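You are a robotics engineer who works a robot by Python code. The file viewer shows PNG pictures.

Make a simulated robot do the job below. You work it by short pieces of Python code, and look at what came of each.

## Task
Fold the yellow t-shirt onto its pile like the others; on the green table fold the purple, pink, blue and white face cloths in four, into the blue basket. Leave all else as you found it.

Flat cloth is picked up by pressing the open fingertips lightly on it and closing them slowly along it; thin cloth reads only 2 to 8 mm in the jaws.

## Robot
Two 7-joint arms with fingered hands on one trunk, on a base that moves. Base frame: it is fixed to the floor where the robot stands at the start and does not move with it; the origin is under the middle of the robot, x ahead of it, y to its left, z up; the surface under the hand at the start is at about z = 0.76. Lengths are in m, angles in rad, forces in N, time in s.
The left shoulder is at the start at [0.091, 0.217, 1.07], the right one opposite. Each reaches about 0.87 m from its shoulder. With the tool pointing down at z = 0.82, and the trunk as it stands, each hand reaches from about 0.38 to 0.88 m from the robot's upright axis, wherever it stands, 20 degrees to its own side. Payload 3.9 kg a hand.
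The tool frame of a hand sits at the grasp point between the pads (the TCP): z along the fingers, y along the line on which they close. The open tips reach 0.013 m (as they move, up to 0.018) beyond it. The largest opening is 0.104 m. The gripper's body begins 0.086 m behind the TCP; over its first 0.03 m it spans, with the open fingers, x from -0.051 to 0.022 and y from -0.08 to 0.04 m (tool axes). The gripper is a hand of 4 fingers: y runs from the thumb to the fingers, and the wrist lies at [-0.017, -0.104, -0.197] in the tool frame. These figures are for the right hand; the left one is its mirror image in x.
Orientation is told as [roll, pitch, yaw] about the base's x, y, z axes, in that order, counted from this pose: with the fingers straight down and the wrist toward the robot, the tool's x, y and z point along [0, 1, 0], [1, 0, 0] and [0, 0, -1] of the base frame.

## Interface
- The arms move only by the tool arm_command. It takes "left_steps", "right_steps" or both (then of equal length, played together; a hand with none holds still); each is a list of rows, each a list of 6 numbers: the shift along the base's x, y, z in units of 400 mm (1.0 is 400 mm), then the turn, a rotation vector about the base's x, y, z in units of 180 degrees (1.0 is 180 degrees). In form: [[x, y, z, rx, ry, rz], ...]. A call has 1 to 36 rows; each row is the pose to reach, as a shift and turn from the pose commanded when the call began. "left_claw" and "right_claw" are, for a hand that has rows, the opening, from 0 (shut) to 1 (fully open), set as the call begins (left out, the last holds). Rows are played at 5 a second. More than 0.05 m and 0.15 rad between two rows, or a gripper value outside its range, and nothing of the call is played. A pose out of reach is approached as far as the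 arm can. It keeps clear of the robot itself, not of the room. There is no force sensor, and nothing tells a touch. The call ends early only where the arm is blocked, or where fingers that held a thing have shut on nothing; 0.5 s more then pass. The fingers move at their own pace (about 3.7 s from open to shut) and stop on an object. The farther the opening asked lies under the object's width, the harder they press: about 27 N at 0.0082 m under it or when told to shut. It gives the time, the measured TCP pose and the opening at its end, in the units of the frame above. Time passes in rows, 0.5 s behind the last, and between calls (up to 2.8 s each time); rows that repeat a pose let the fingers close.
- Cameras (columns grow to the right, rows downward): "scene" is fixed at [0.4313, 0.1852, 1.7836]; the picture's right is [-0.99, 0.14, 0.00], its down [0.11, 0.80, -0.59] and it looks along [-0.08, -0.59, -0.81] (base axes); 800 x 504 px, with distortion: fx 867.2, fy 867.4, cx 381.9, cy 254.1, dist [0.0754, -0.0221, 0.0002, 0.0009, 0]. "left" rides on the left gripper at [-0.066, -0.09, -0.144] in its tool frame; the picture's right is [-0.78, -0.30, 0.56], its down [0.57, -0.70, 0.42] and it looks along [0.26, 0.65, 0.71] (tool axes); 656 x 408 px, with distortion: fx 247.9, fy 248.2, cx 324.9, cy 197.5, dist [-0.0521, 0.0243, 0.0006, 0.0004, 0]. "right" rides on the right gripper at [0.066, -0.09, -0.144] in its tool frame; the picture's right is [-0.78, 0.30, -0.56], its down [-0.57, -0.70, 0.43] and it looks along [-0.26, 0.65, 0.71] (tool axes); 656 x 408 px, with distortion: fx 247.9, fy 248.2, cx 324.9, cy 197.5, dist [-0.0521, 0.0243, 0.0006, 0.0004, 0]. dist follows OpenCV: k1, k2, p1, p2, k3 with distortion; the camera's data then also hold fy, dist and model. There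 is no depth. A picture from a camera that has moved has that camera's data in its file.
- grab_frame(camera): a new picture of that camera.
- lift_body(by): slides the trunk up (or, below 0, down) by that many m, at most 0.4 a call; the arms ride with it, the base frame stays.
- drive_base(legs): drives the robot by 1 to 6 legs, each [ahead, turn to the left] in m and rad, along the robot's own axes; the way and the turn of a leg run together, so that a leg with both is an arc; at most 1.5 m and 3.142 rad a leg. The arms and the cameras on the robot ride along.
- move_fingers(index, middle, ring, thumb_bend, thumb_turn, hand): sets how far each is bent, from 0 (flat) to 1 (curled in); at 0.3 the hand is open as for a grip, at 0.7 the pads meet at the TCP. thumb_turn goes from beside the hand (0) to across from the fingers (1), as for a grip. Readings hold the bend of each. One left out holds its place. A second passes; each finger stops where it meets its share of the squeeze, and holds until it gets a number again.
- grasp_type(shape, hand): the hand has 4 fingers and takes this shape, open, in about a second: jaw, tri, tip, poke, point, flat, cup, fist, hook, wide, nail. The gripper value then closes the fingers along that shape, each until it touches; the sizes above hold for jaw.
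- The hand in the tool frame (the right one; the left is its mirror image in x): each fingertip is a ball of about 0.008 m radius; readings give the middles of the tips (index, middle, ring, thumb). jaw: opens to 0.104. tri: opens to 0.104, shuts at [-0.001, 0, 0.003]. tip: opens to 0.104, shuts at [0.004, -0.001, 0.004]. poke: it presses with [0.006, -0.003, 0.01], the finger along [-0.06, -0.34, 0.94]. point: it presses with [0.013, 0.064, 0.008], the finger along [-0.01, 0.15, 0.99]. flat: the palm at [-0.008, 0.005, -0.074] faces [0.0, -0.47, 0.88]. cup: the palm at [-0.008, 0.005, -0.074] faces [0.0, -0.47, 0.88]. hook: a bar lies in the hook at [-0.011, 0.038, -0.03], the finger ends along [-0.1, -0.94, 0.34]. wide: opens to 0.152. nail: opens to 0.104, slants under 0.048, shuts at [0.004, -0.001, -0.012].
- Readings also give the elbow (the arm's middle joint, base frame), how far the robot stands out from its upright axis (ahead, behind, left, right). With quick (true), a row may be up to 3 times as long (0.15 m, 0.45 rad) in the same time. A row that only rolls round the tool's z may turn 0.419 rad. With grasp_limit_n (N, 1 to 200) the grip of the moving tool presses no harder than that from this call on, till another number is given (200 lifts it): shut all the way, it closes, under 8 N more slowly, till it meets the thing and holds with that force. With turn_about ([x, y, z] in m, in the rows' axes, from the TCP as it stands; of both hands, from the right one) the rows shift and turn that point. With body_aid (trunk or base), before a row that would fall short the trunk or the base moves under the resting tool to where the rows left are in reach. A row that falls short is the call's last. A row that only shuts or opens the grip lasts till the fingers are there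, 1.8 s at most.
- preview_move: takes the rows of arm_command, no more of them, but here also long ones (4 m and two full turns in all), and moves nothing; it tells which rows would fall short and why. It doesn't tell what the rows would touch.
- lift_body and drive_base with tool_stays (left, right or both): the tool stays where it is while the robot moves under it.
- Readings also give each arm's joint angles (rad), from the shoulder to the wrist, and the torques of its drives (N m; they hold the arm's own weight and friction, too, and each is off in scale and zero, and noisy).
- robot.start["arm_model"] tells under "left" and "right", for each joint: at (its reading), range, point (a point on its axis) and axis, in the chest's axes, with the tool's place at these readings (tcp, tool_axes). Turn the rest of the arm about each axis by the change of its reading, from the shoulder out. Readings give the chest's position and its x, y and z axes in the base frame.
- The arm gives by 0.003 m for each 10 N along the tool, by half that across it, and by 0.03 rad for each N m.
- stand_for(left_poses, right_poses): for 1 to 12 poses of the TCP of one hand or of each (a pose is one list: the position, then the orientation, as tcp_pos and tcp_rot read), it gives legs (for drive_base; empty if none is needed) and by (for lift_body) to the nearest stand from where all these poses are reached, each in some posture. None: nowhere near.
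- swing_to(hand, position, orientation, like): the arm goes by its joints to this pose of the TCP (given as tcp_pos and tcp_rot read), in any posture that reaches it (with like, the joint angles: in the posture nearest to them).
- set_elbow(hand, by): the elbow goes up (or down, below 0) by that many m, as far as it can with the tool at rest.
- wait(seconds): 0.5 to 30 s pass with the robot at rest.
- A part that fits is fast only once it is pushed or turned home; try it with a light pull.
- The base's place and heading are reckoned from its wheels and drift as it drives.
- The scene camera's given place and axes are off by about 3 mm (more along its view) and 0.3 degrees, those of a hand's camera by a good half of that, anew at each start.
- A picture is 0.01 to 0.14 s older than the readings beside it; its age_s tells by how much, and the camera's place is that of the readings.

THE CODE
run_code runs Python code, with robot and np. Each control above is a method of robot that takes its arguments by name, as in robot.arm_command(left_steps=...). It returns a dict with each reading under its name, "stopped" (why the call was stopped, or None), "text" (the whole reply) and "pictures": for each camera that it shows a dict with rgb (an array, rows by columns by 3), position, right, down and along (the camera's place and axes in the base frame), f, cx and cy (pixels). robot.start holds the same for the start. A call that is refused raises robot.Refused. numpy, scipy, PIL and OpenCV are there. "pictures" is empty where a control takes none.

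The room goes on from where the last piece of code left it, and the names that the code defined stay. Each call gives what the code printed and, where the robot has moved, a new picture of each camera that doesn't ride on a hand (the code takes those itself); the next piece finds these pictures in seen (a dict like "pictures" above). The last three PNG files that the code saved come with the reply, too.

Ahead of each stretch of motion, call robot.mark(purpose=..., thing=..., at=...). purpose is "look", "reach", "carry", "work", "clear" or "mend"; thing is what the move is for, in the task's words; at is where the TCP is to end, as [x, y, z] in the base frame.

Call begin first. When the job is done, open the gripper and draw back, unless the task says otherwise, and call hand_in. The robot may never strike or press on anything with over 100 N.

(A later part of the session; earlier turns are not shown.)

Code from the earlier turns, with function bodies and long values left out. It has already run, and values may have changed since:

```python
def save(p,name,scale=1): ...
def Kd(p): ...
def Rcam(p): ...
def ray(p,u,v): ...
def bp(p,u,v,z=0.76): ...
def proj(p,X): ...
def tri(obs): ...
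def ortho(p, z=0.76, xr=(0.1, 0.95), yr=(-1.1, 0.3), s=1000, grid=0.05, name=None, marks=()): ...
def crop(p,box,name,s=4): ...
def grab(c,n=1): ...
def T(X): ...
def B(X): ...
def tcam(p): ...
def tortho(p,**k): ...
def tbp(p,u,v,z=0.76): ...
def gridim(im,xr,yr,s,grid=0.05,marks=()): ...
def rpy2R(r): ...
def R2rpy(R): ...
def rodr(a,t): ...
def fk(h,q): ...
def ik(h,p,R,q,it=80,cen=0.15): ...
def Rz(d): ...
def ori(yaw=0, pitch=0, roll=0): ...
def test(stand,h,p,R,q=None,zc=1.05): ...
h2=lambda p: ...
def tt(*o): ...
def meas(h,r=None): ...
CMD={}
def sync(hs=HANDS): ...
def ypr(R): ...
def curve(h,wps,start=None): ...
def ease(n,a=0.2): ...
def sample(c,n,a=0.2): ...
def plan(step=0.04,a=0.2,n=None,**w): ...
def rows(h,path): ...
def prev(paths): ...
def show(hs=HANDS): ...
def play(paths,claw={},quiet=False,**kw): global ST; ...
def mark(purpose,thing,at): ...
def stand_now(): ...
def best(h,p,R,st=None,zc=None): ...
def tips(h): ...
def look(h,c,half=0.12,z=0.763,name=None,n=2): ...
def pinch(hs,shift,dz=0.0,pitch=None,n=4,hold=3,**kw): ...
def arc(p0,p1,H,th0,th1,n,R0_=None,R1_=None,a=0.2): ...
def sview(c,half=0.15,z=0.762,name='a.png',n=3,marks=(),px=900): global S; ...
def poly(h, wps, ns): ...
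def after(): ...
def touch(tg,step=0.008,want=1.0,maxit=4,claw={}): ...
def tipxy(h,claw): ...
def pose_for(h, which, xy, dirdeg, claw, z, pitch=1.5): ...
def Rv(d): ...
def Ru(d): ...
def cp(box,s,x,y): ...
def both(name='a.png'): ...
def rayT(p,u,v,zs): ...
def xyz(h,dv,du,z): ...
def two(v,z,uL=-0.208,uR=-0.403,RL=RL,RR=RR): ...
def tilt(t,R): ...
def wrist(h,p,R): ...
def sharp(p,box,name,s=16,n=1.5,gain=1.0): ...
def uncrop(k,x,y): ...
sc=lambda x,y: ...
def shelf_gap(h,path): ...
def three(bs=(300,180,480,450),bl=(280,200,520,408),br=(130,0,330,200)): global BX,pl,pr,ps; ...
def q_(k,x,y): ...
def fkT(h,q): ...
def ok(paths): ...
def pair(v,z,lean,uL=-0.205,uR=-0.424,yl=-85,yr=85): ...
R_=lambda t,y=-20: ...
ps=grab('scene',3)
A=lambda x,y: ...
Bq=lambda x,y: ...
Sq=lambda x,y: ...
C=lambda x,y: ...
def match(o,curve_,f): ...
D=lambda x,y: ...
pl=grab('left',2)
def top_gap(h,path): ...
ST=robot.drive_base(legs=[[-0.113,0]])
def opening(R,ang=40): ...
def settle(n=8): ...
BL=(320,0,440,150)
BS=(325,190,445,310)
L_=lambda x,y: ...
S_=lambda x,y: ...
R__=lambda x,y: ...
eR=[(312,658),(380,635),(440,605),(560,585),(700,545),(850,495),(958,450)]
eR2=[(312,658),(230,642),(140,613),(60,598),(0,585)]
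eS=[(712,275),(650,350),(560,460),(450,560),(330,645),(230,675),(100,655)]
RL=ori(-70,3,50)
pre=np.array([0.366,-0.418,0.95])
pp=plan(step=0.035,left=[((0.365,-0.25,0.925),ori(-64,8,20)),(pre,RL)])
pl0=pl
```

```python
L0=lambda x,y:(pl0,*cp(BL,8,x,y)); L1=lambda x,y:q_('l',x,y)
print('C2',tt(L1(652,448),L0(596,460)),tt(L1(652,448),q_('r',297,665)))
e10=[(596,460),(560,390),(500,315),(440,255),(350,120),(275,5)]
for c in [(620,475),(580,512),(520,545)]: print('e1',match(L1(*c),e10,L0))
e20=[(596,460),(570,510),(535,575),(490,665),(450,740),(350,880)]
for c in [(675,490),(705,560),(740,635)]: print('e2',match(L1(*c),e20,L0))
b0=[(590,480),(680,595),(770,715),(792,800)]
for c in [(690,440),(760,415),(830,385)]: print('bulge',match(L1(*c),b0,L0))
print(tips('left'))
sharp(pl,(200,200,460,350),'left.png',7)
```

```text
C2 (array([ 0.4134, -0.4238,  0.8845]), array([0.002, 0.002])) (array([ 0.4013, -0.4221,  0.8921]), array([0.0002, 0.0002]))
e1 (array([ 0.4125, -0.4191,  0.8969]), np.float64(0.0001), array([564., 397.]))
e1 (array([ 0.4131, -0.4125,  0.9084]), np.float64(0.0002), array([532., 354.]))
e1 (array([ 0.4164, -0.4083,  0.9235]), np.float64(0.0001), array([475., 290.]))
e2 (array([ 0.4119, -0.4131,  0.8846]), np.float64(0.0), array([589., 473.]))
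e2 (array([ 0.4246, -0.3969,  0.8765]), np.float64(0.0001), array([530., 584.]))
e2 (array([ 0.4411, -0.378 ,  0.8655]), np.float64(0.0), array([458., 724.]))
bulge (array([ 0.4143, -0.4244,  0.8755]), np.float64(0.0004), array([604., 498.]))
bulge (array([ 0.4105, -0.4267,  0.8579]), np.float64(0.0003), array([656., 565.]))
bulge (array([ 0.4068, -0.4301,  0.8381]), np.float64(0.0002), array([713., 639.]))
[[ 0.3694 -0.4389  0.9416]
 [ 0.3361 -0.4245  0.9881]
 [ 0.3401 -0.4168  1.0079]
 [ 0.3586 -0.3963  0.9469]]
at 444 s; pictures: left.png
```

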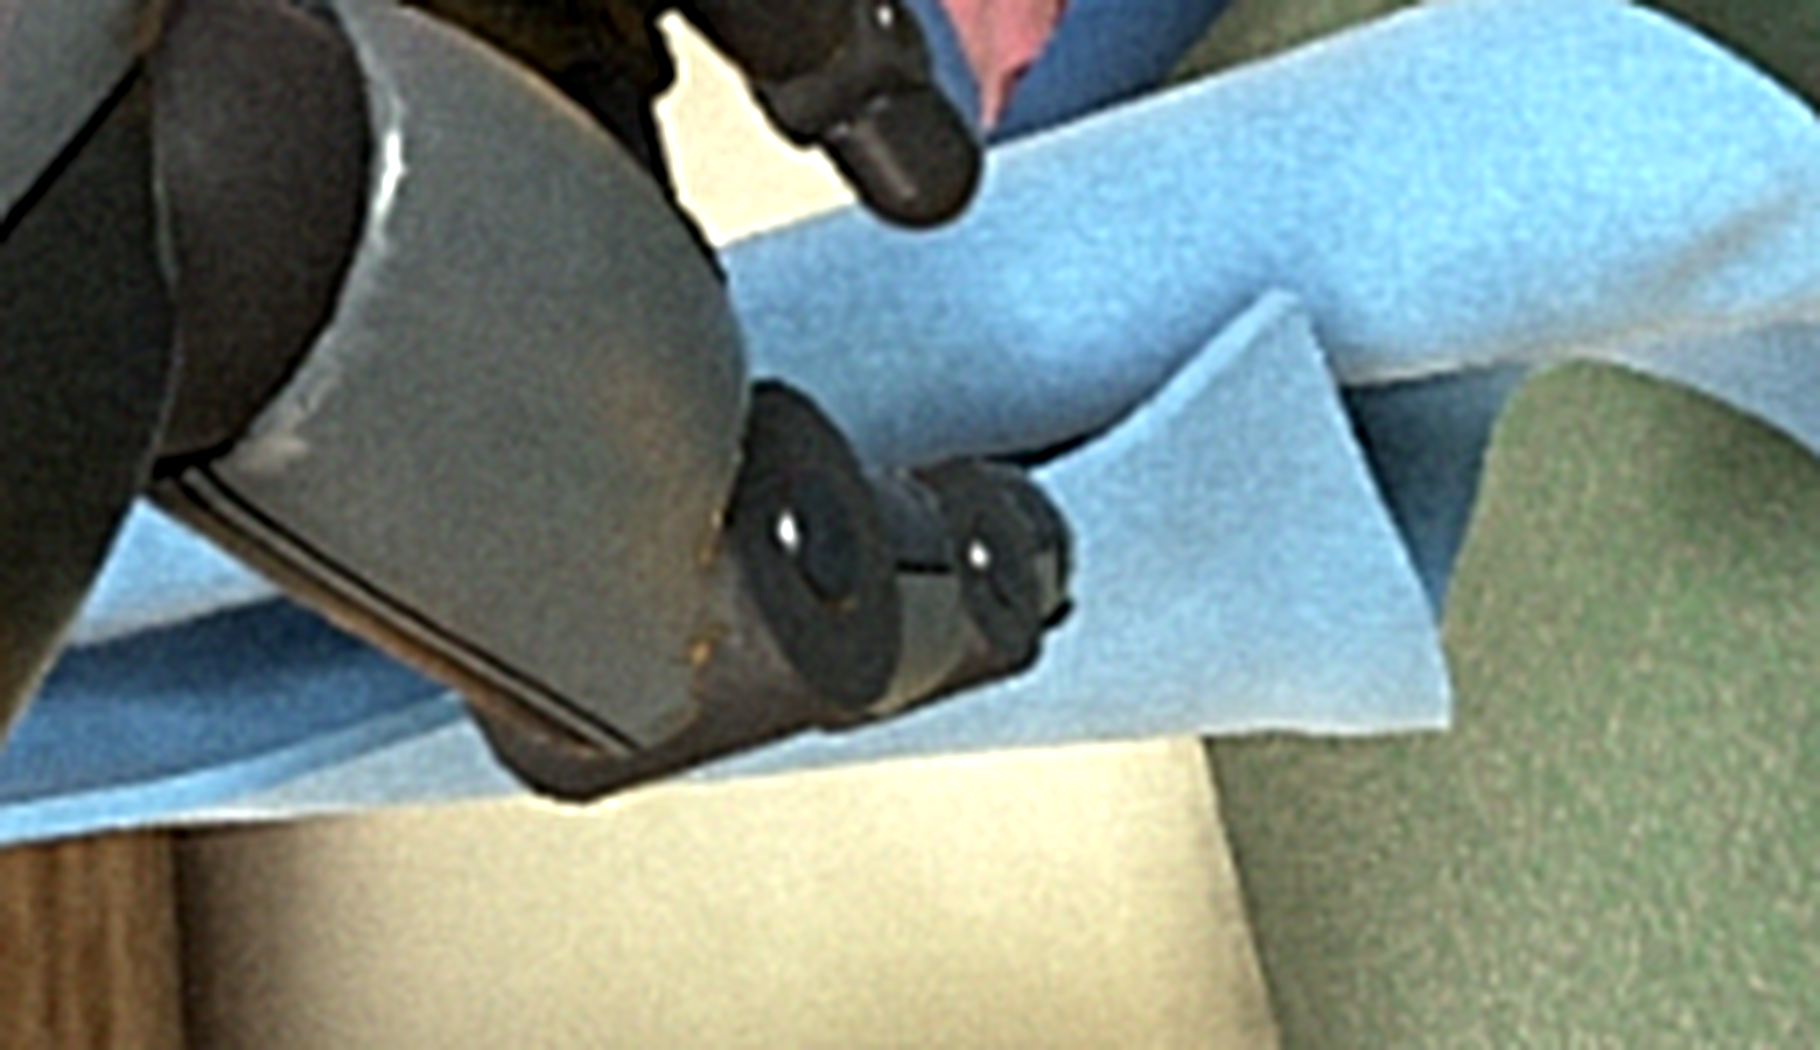

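```python
L2=lambda x,y:(pl,*cp((200,200,460,350),7,x,y))
def atv(o,v):
    c=T(o[0]['position']); q=tbp(o[0],o[1],o[2],c[2]-0.05) if True else None
    X=tri((o,o))[0] if False else None
    # ray through pixel
    a=tbp(o[0],o[1],o[2],0.5); d=a-c
    return (c+d*(v-c[0])/d[0]).round(4)
for c in [(1350,383),(1130,420),(1020,455),(270,600),(70,645)]: print('flank',c,atv(L2(*c),0.44))
for c,v in [((1280,295),0.411),((1140,420),0.413),((1040,470),0.416),((460,700),0.428),((200,790),0.433)]: print('edge',c,atv(L2(*c),v))
eR=[(297,665),(370,638),(440,608),(560,585),(700,545),(850,495),(958,445)]
for c in [(1140,420),(1040,470),(460,705),(200,795)]: print(match(L2(*c),eR,lambda x,y:q_('r',x,y)))
for c in [(990,150),(720,245)]: print('far side',c,atv(L2(*c),0.44))
```

```text
flank (1350, 383) [ 0.44   -0.4137  0.8679]
flank (1130, 420) [ 0.44   -0.4147  0.9035]
flank (1020, 455) [ 0.44   -0.4129  0.9211]
flank (270, 600) [ 0.44   -0.4129  1.0261]
flank (70, 645) [ 0.44   -0.412   1.0514]
edge (1280, 295) [ 0.411  -0.4236  0.8878]
edge (1140, 420) [ 0.413  -0.4112  0.9112]
edge (1040, 470) [ 0.416  -0.4078  0.9253]
edge (460, 700) [ 0.428  -0.3951  1.0024]
edge (200, 790) [ 0.433  -0.3911  1.0351]
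(array([ 0.4089, -0.4106,  0.9125]), np.float64(0.0001), array([316., 658.]))
(array([ 0.4135, -0.4075,  0.926 ]), np.float64(0.0), array([358., 642.]))
(array([ 0.4348, -0.3947,  1.0027]), np.float64(0.0003), array([648., 560.]))
(array([ 0.445 , -0.3907,  1.0373]), np.float64(0.0003), array([811., 508.]))
far side (990, 150) [ 0.44   -0.459   0.9146]
far side (720, 245) [ 0.44   -0.451   0.9586]
at 444 s; pictures: none, as the robot has not moved
```

```python
R2=ori(-68,0,64); io=np.array(ST['left_fingertips'][0]); print(io)
at_i=lambda q,R=R2:(np.array(q)-R@io,R)
pp=plan(step=0.014,left=[at_i((0.400,-0.427,0.943),ori(-68,0,60)),at_i((0.416,-0.417,0.94)),at_i((0.429,-0.409,0.932))]); print(len(pp['left']),ok(pp))
mark('reach','blue face cloth',pp['left'][-1][0]); play(pp)
three((300,150,500,350),(220,130,460,370),(0,160,240,408)); sharp(pl,(220,170,460,350),'left.png',7)
```

```text
[-0.009   0.0201  0.0046]
9 (True, 'every row is in reach')
left p [ 0.4209 -0.3906  0.9423] err [-0.4 -0.2  0.2] ypr [-67.9  -0.1  64. ] gap 0.0264 bend [0.6, 0.93, 0.95, 0.6, 1.0] 
    q [ 2.13  0.32 -2.06  2.07  0.46 -1.28  1.18] tau [ 9.4  5.8  4.1 -2.4 -1.  -1.1  0.1] elb [ 0.26 -0.1   1.27]
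t 446.3 chest z 1.1146 stopped None
at 447 s; pictures: scene, scene.png, right.png, left.png
```

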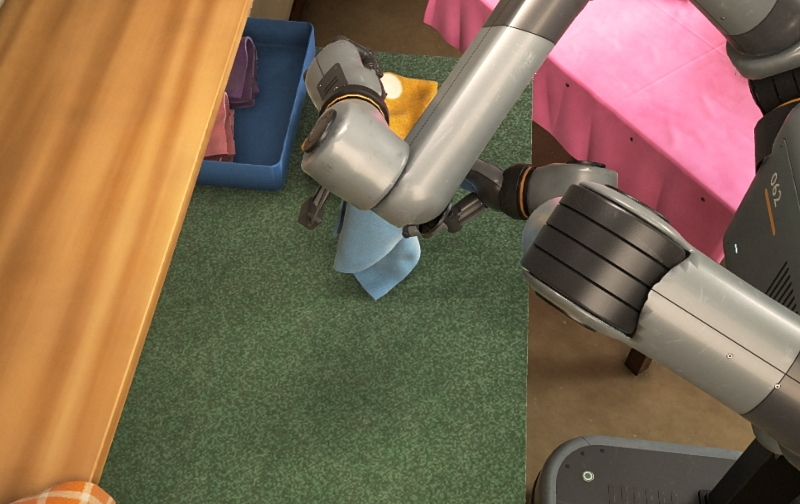

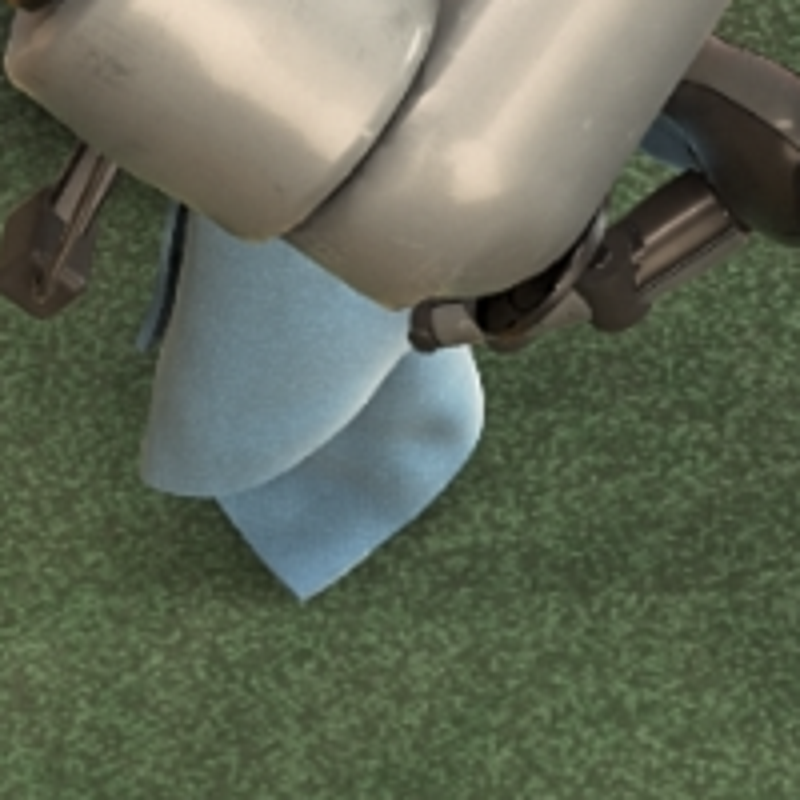

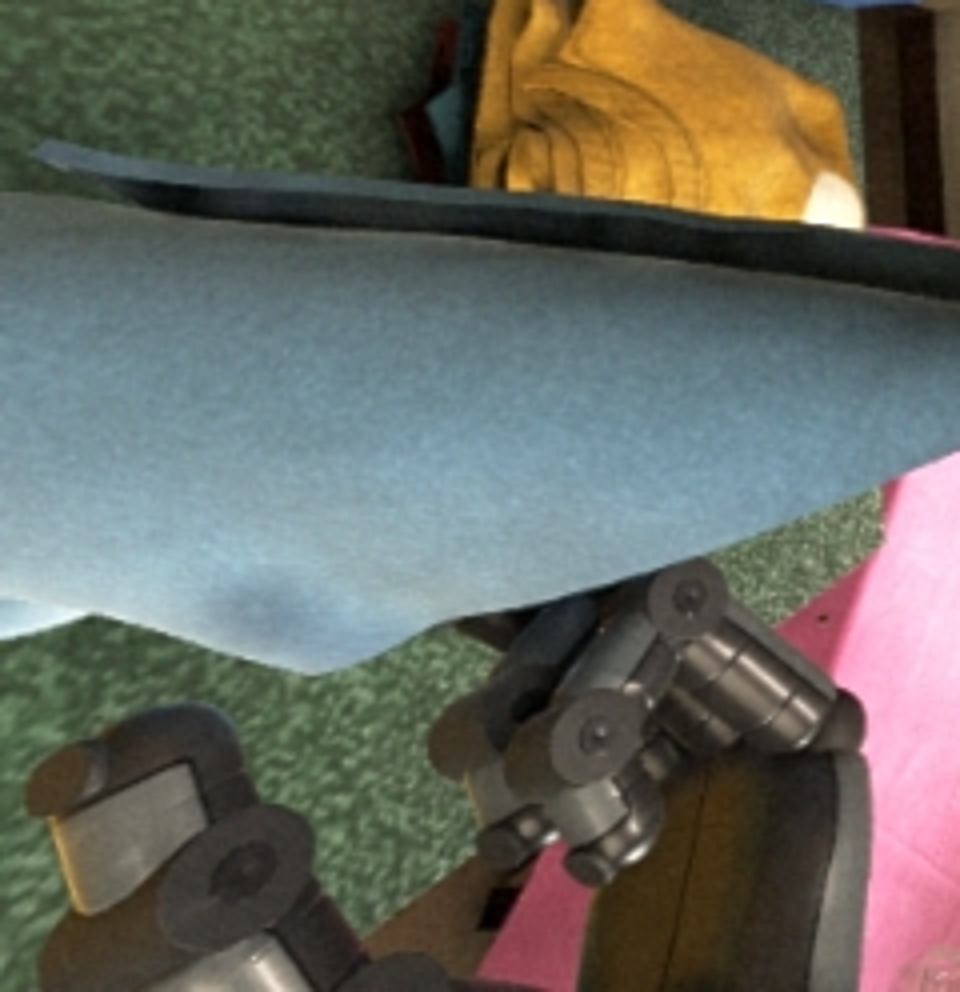

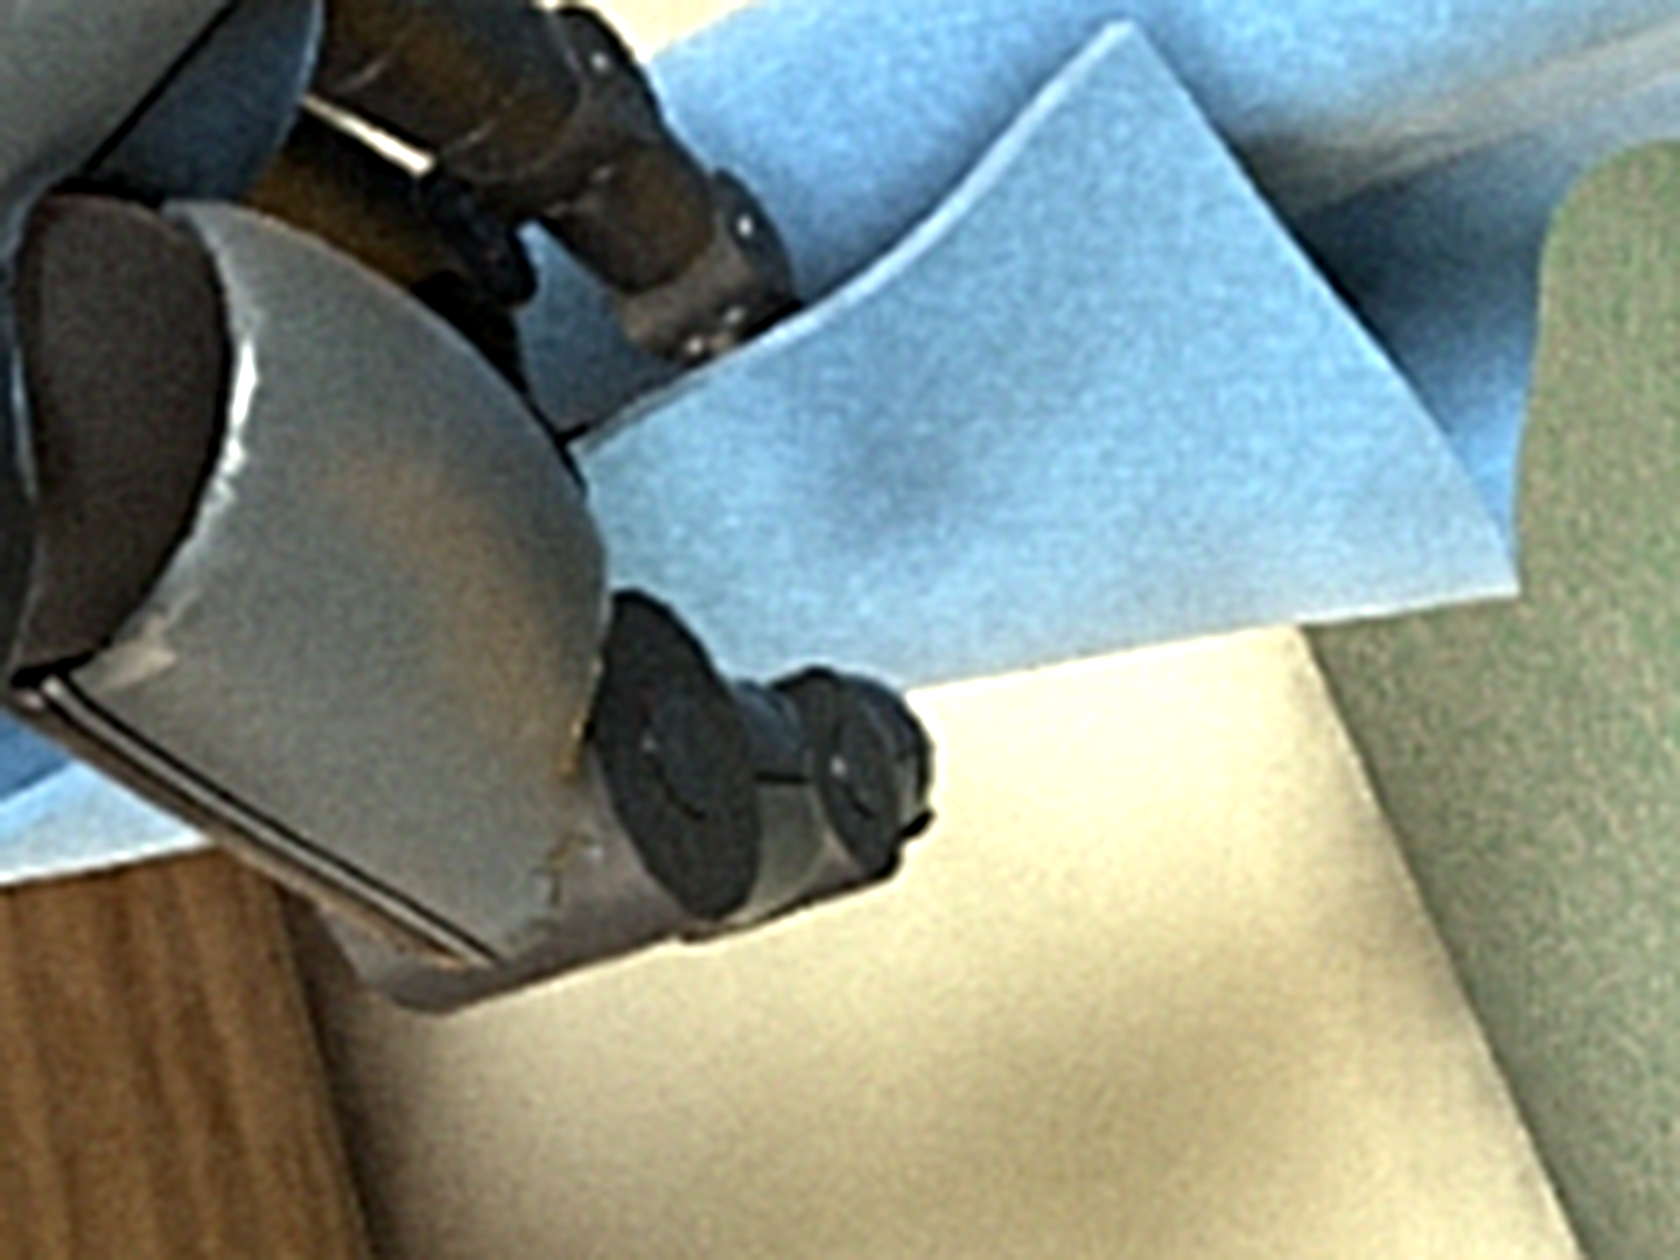

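```python
pp=plan(step=0.014,left=[at_i((0.426,-0.4105,0.895))]); print(len(pp['left']),ok(pp))
mark('reach','blue face cloth',pp['left'][-1][0]); play(pp)
three((300,150,500,350),(220,130,460,370),(0,160,240,408)); sharp(pl,(220,170,460,350),'left.png',7)
```

```text
4 (True, 'every row is in reach')
left p [ 0.4174 -0.392   0.9051] err [-0.9 -0.1 -0. ] ypr [-67.9  -0.1  64. ] gap 0.0264 bend [0.6, 0.93, 0.95, 0.6, 1.0] 
    q [ 2.07  0.24 -2.1   2.02  0.41 -1.31  1.23] tau [ 9.1  5.5  4.7 -1.4 -1.1 -0.9  0.1] elb [ 0.27 -0.11  1.25]
t 449.7 chest z 1.1148 stopped None
at 450 s; pictures: scene, scene.png, right.png, left.png
```

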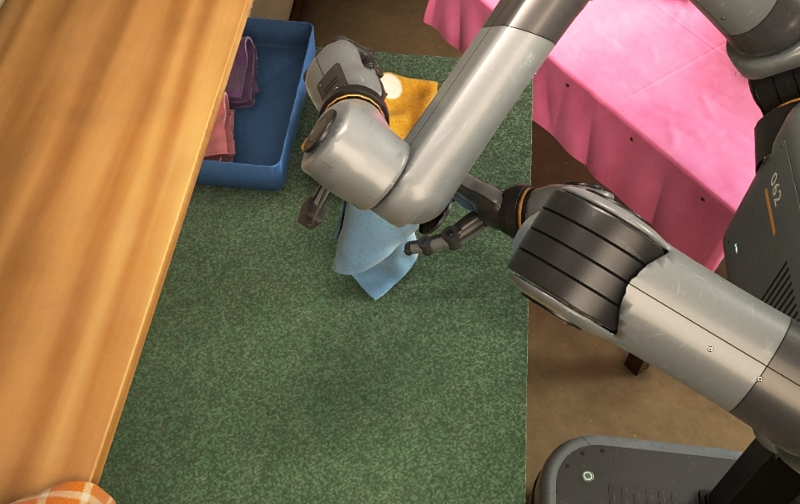

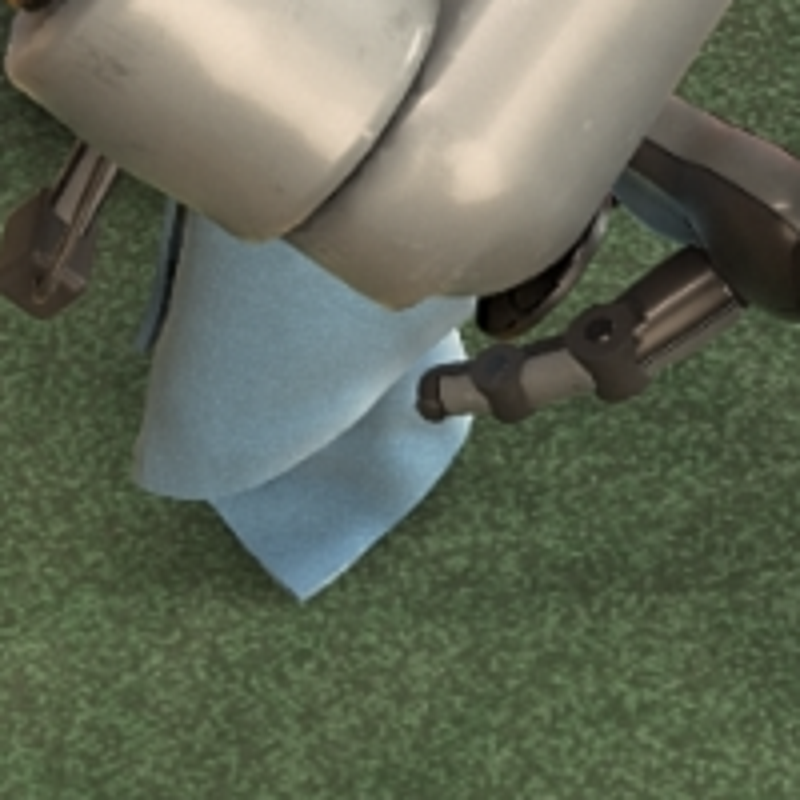

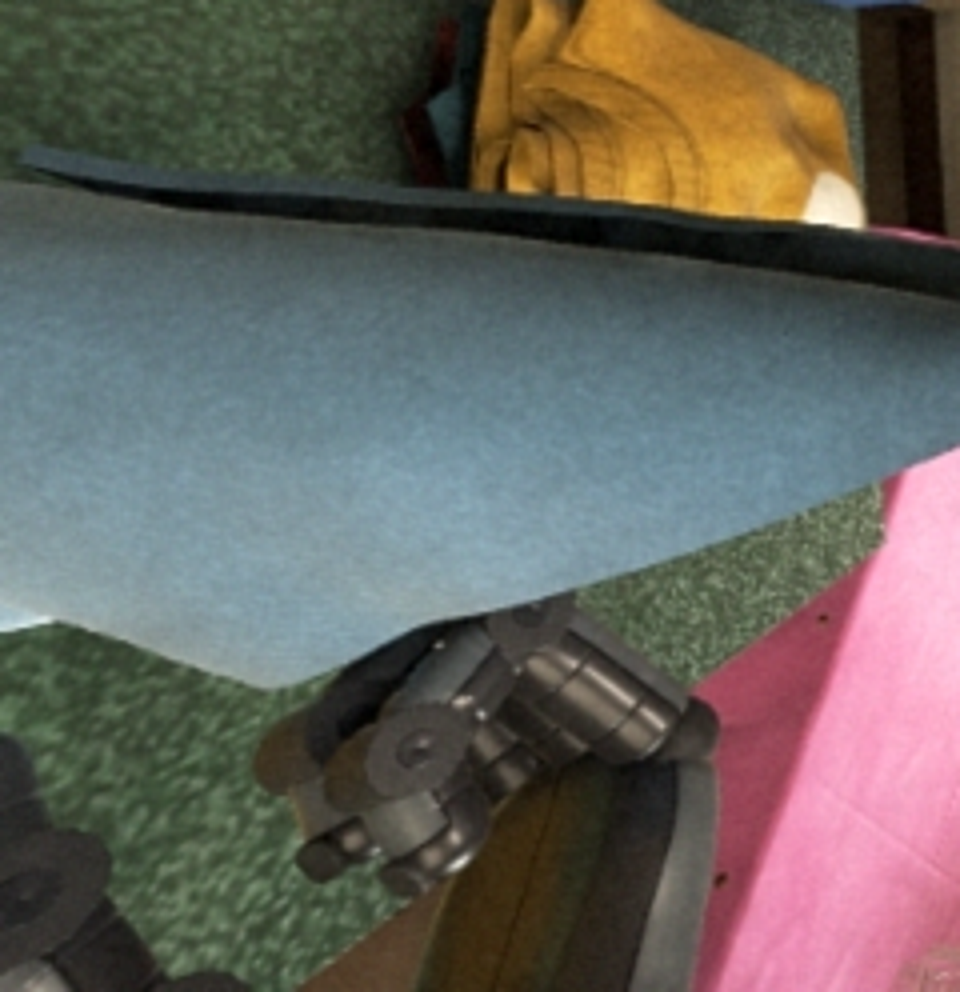

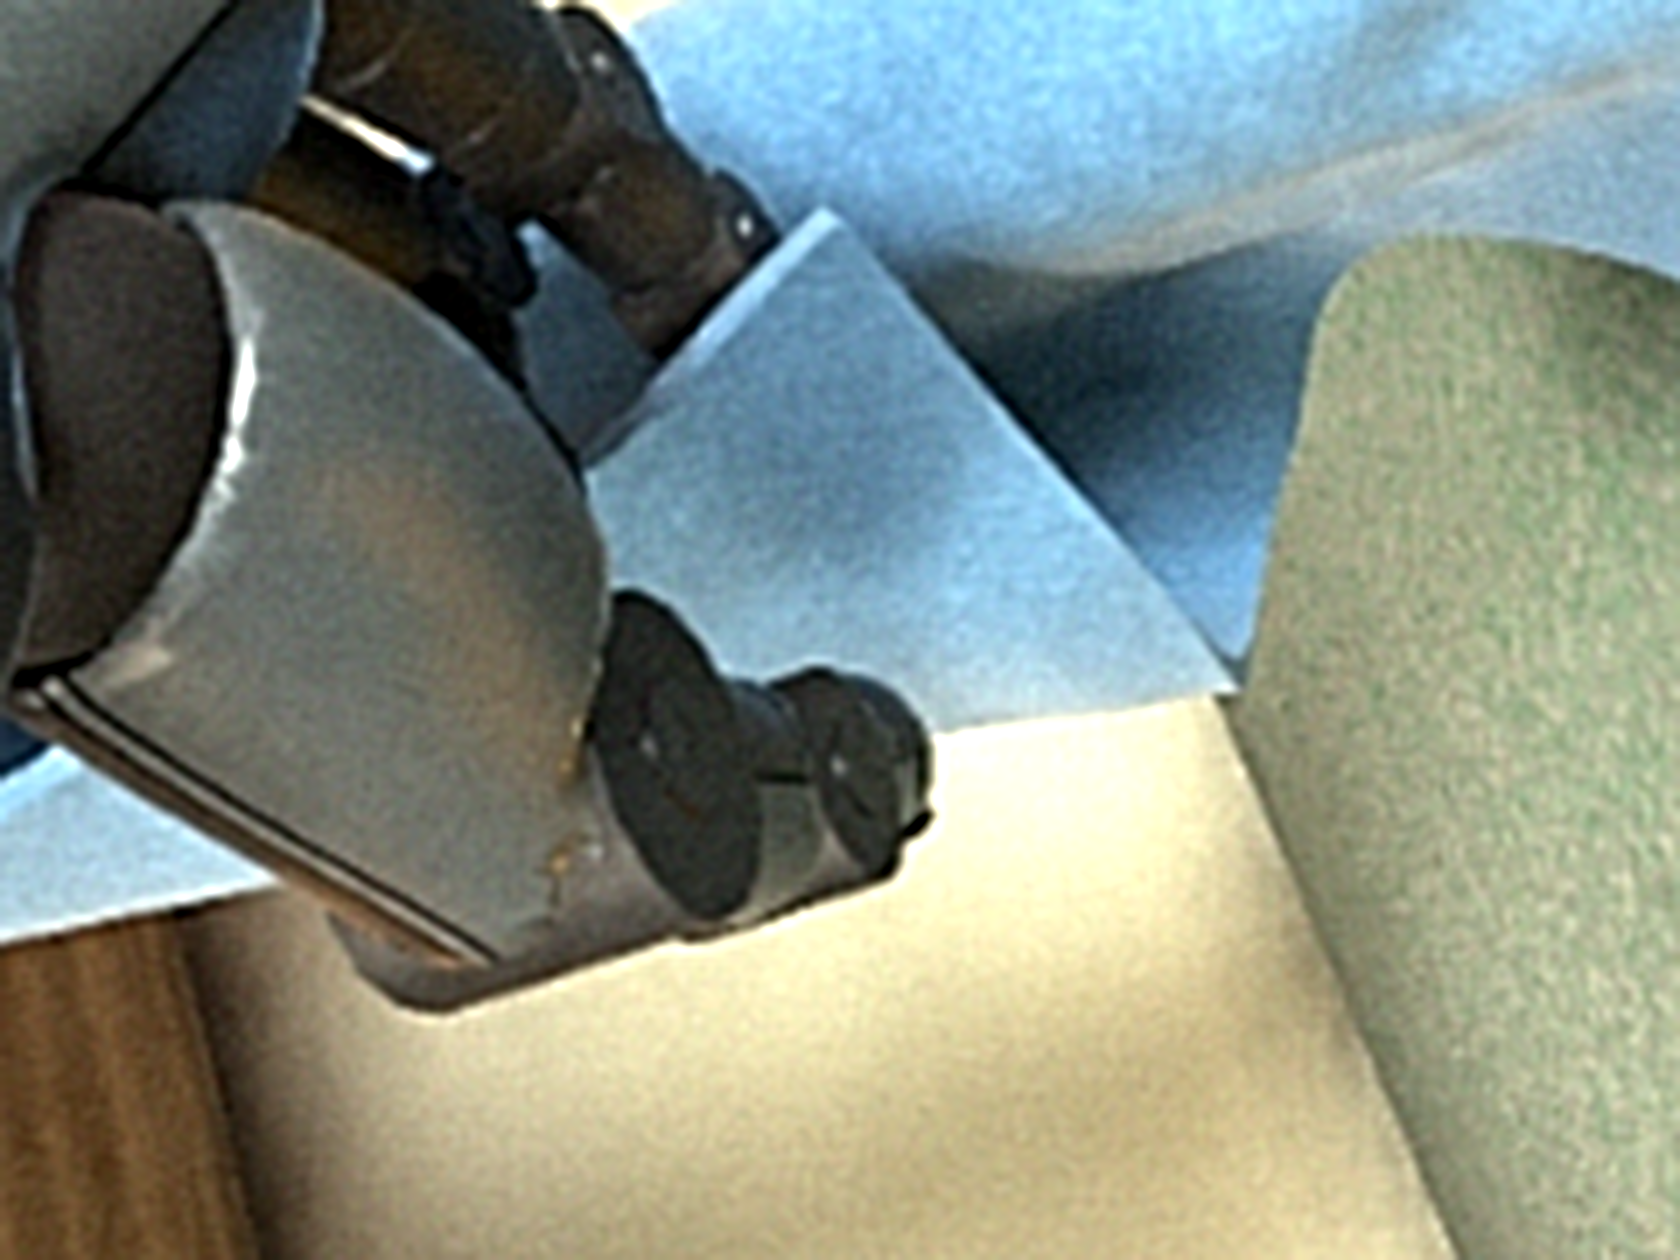

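```python
mark('reach','blue face cloth',CMD['left'][0]); pinch(['left'],0.008,dz=-0.003,n=4,hold=3,grasp_limit_n=12)
three((300,150,500,350),(220,130,460,370),(0,160,240,408)); sharp(pl,(220,170,460,350),'left.png',6)
print(np.linalg.norm(meas('left')[0]-meas('right')[0]))
```

```text
left p [ 0.4206 -0.3992  0.9024] err [-0.7  0.2  0.3] ypr [-67.9  -0.1  64. ] gap 0.0 bend [0.68, 0.95, 0.97, 0.7, 1.0] 
    q [ 2.06  0.22 -2.1   1.99  0.42 -1.3   1.22] tau [ 9.3  5.1  4.2 -1.8 -1.  -1.   0.1] elb [ 0.27 -0.12  1.25]
t 451.8 chest z 1.1148 stopped None
0.21843779434887167
at 452 s; pictures: scene, scene.png, right.png, left.png
```

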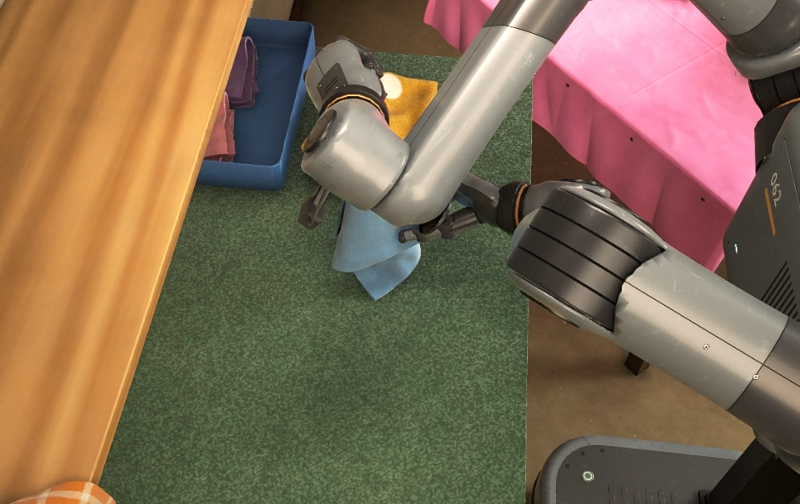

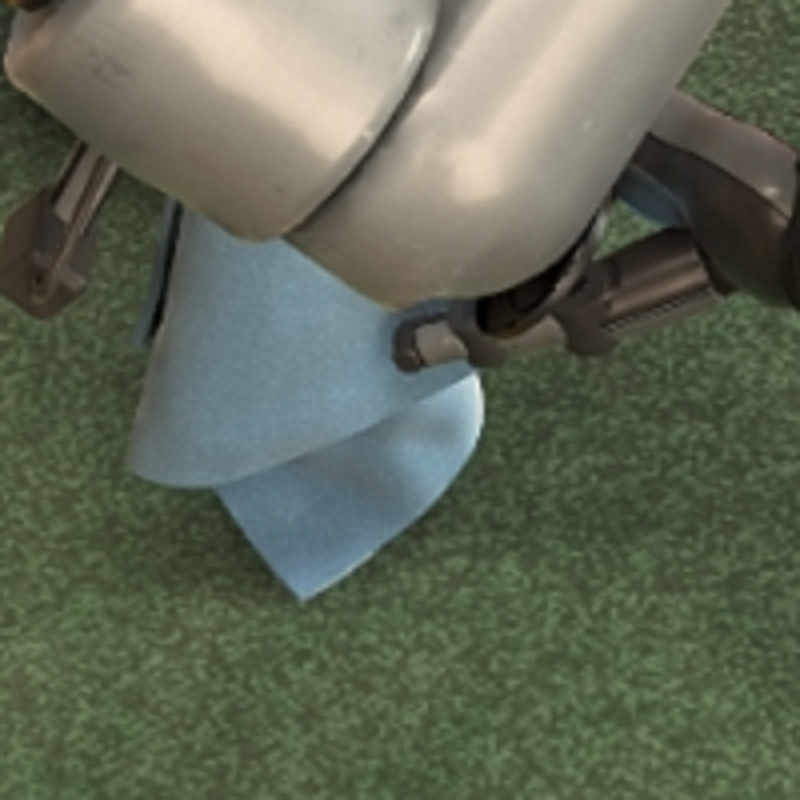

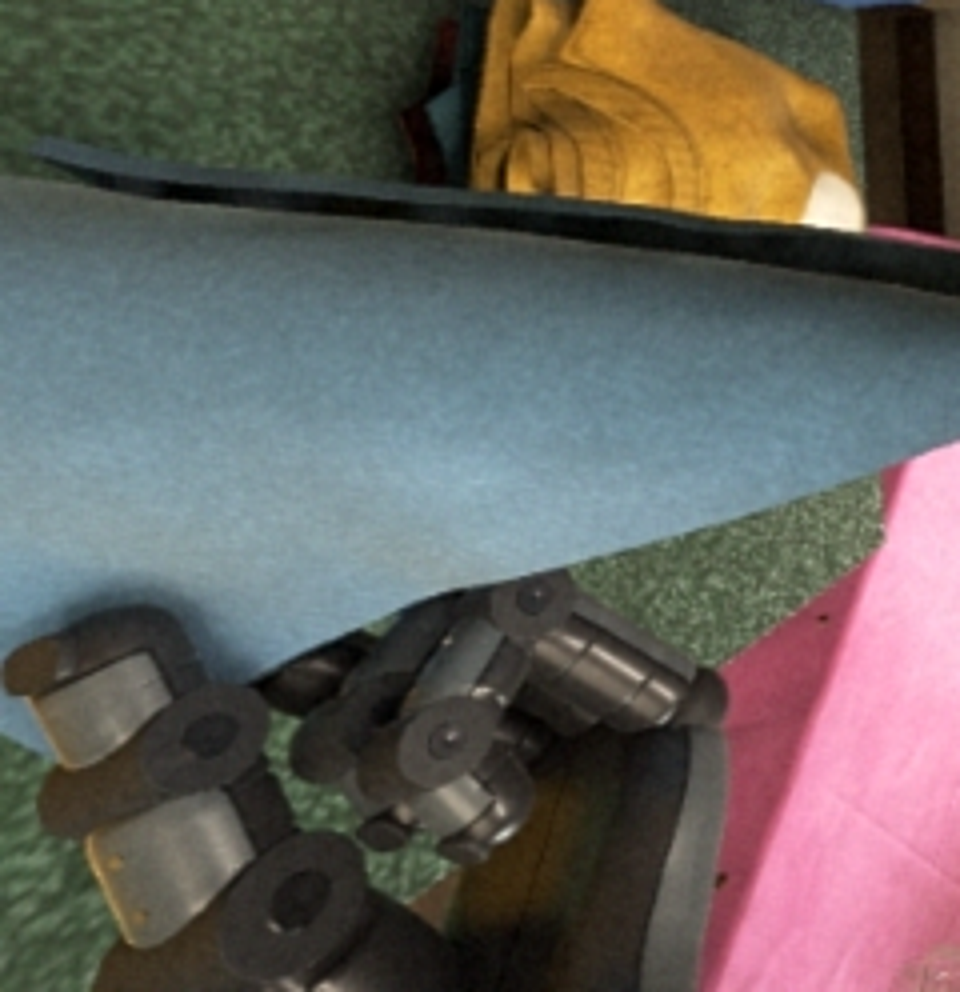

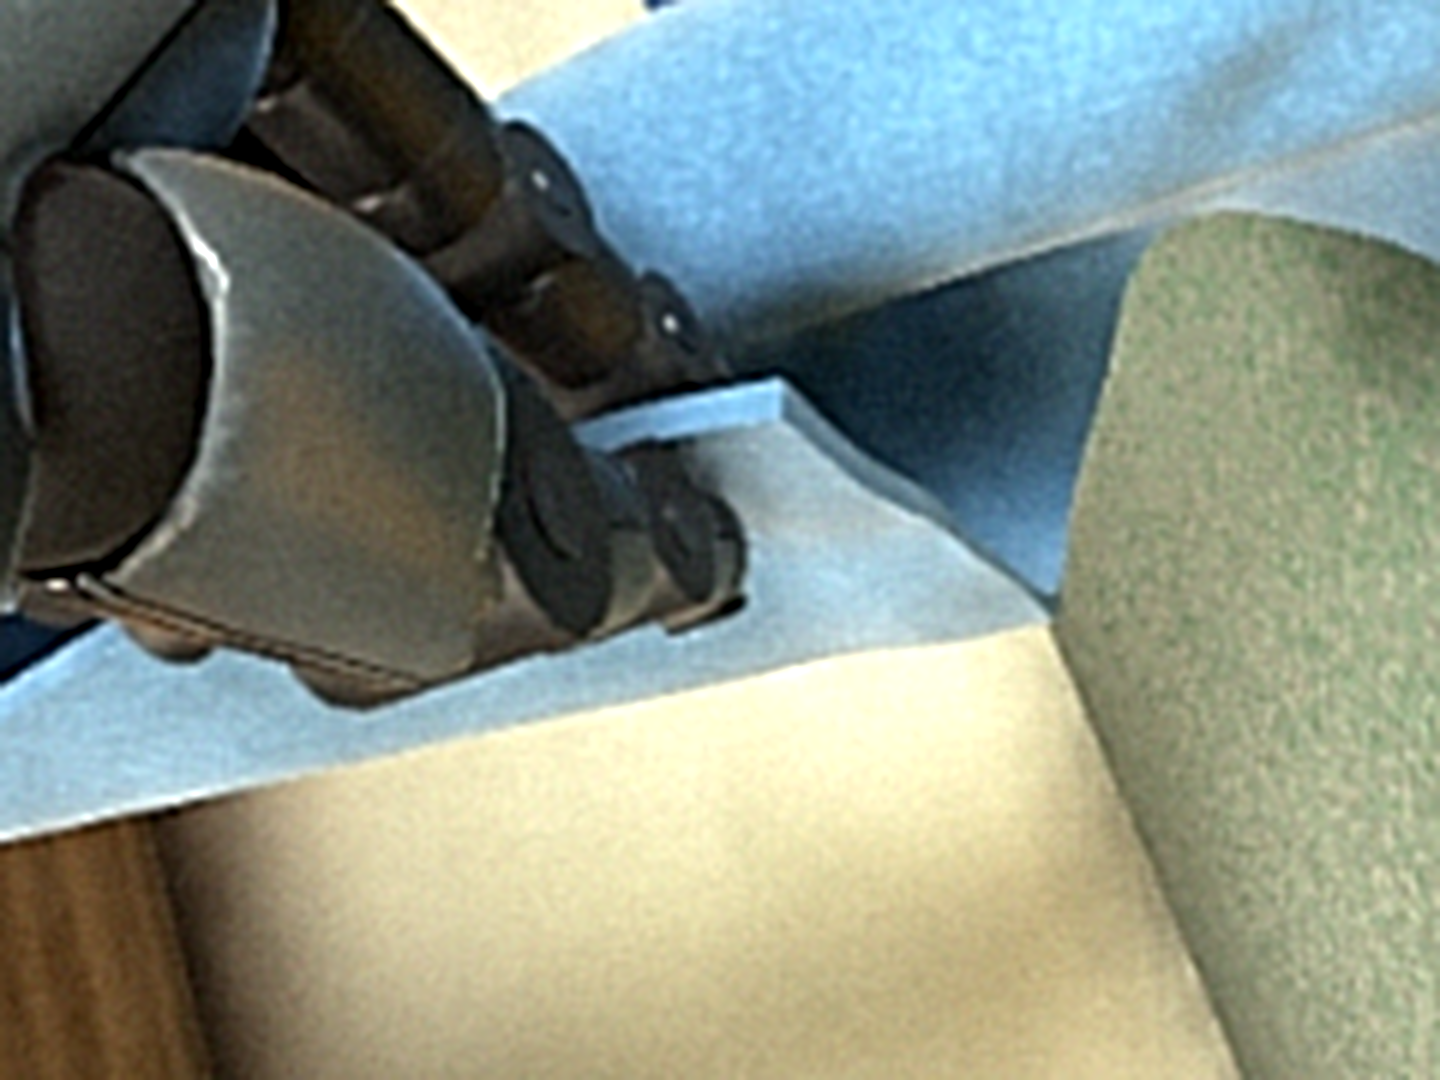

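```python
RLs=ori(-115,-22,25); RRs=ori(5,0,25)
pp=plan(n=20,left=[((0.412,-0.32,0.925),ori(-80,-5,52)),((0.42,-0.245,0.98),ori(-100,-14,38)),((0.435,-0.211,1.05),RLs)],
        right=[((0.452,-0.418,1.092),ori(-22,8,-15)),((0.435,-0.424,1.05),RRs)])
def segd(a,b,c,d):
    t=np.linspace(0,1,15)[:,None]; return np.linalg.norm((a+(b-a)*t)[:,None]-(c+(d-c)*t)[None],axis=2).min()
print(ok(pp))
print([round(float(np.linalg.norm(l[0]-r[0])),3) for l,r in zip(pp['left'],pp['right'])])
print([round(float(segd(l[0],wrist('left',*l),r[0],wrist('right',*r))),3) for l,r in zip(pp['left'],pp['right'])])
print([round(float(np.linalg.norm(wrist('left',*l)-wrist('right',*r))),3) for l,r in zip(pp['left'],pp['right'])])
for h,P_,R in [('left',(0.435,-0.211,1.05),RLs),('left',(0.575,-0.211,0.86),RLs),('left',(0.34,-0.211,0.80),ori(-115,-25,30)),('right',(0.575,-0.424,0.86),ori(5,10,25)),('right',(0.34,-0.424,0.80),ori(50,22,0))]:
    print(h,P_,wrist(h,np.array(P_),R).round(2),best(h,np.array(P_),R),shelf_gap(h,[(np.array(P_),R)]))
```

```text
(True, 'every row is in reach')
[0.217, 0.215, 0.213, 0.211, 0.209, 0.207, 0.206, 0.204, 0.203, 0.202, 0.202, 0.201, 0.201, 0.202, 0.202, 0.204, 0.207, 0.209, 0.212, 0.213]
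[0.21, 0.208, 0.205, 0.203, 0.201, 0.2, 0.199, 0.199, 0.199, 0.199, 0.2, 0.201, 0.201, 0.202, 0.202, 0.204, 0.207, 0.209, 0.212, 0.213]
[0.349, 0.336, 0.317, 0.293, 0.269, 0.247, 0.231, 0.22, 0.216, 0.221, 0.234, 0.251, 0.27, 0.288, 0.308, 0.328, 0.347, 0.362, 0.372, 0.378]
left (0.435, -0.211, 1.05) [ 0.38 -0.16  1.26] (np.float64(0.4), array([ 1.53,  1.12, -1.05,  2.11,  1.79, -1.26, -0.86]), array([0.23, 0.15, 1.2 ])) [0.158]
left (0.575, -0.211, 0.86) [ 0.52 -0.16  1.07] (np.float64(0.88), array([ 1.21,  0.73, -1.12,  1.55,  1.44, -1.13, -1.22]), array([0.27, 0.09, 1.07])) [0.038]
left (0.34, -0.211, 0.8) [ 0.27 -0.16  1.01] (np.float64(0.09), array([ 0.67,  0.96, -1.15,  2.43,  0.73, -1.2 , -0.74]), array([0.16, 0.18, 0.99])) [0.295]
right (0.575, -0.424, 0.86) [ 0.45 -0.53  1.01] (np.float64(0.69), array([ 0.42,  0.73, -0.38,  1.82,  0.81, -0.95,  0.63]), array([ 0.13, -0.65,  0.93])) [0.133]
right (0.34, -0.424, 0.8) [ 0.24 -0.57  0.94] (np.float64(0.28), array([-0.11,  1.54, -0.66,  2.23, -0.33,  0.07,  1.3 ]), array([-0.  , -0.76,  1.09])) [0.328]
at 452 s; pictures: scene
```

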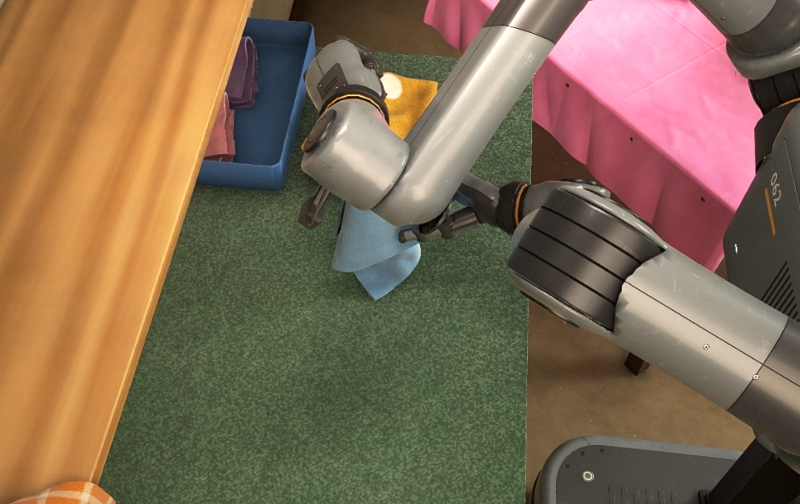

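```python
mark('work','blue face cloth',(0.435,-0.211,1.05)); play(pp)
settle(2); both('a.png'); ps=grab('scene'); crop(ps,(260,100,520,420),'scene.png',3)
```

```text
left p [ 0.4336 -0.2111  1.0509] err [-1.4 -0.1  0.9] ypr [-115.   -21.9   25.3] gap 0.0 bend [0.68, 1.0, 1.0, 0.7, 1.0] 
    q [ 1.17  0.86 -0.63  2.11  1.54 -1.61 -0.83] tau [11.   2.6  5.8 -0.6 -1.3  0.7  0. ] elb [0.25 0.12 1.09]
right p [ 0.4336 -0.4242  1.0506] err [-1.4 -0.2  0.6] ypr [ 4.8 -0.  25.1] gap 0.0 bend [0.69, 1.0, 1.0, 0.7, 1.0] 
    q [ 2.3   1.8  -2.15  2.38  1.62 -0.68  1.08] tau [10.7 -2.6  9.8 -3.8 -0.6  0.9 -0.1] elb [ 0.05 -0.73  1.25]
t 458.2 chest z 1.1149 stopped None
at 460 s; pictures: scene, a.png, scene.png
```

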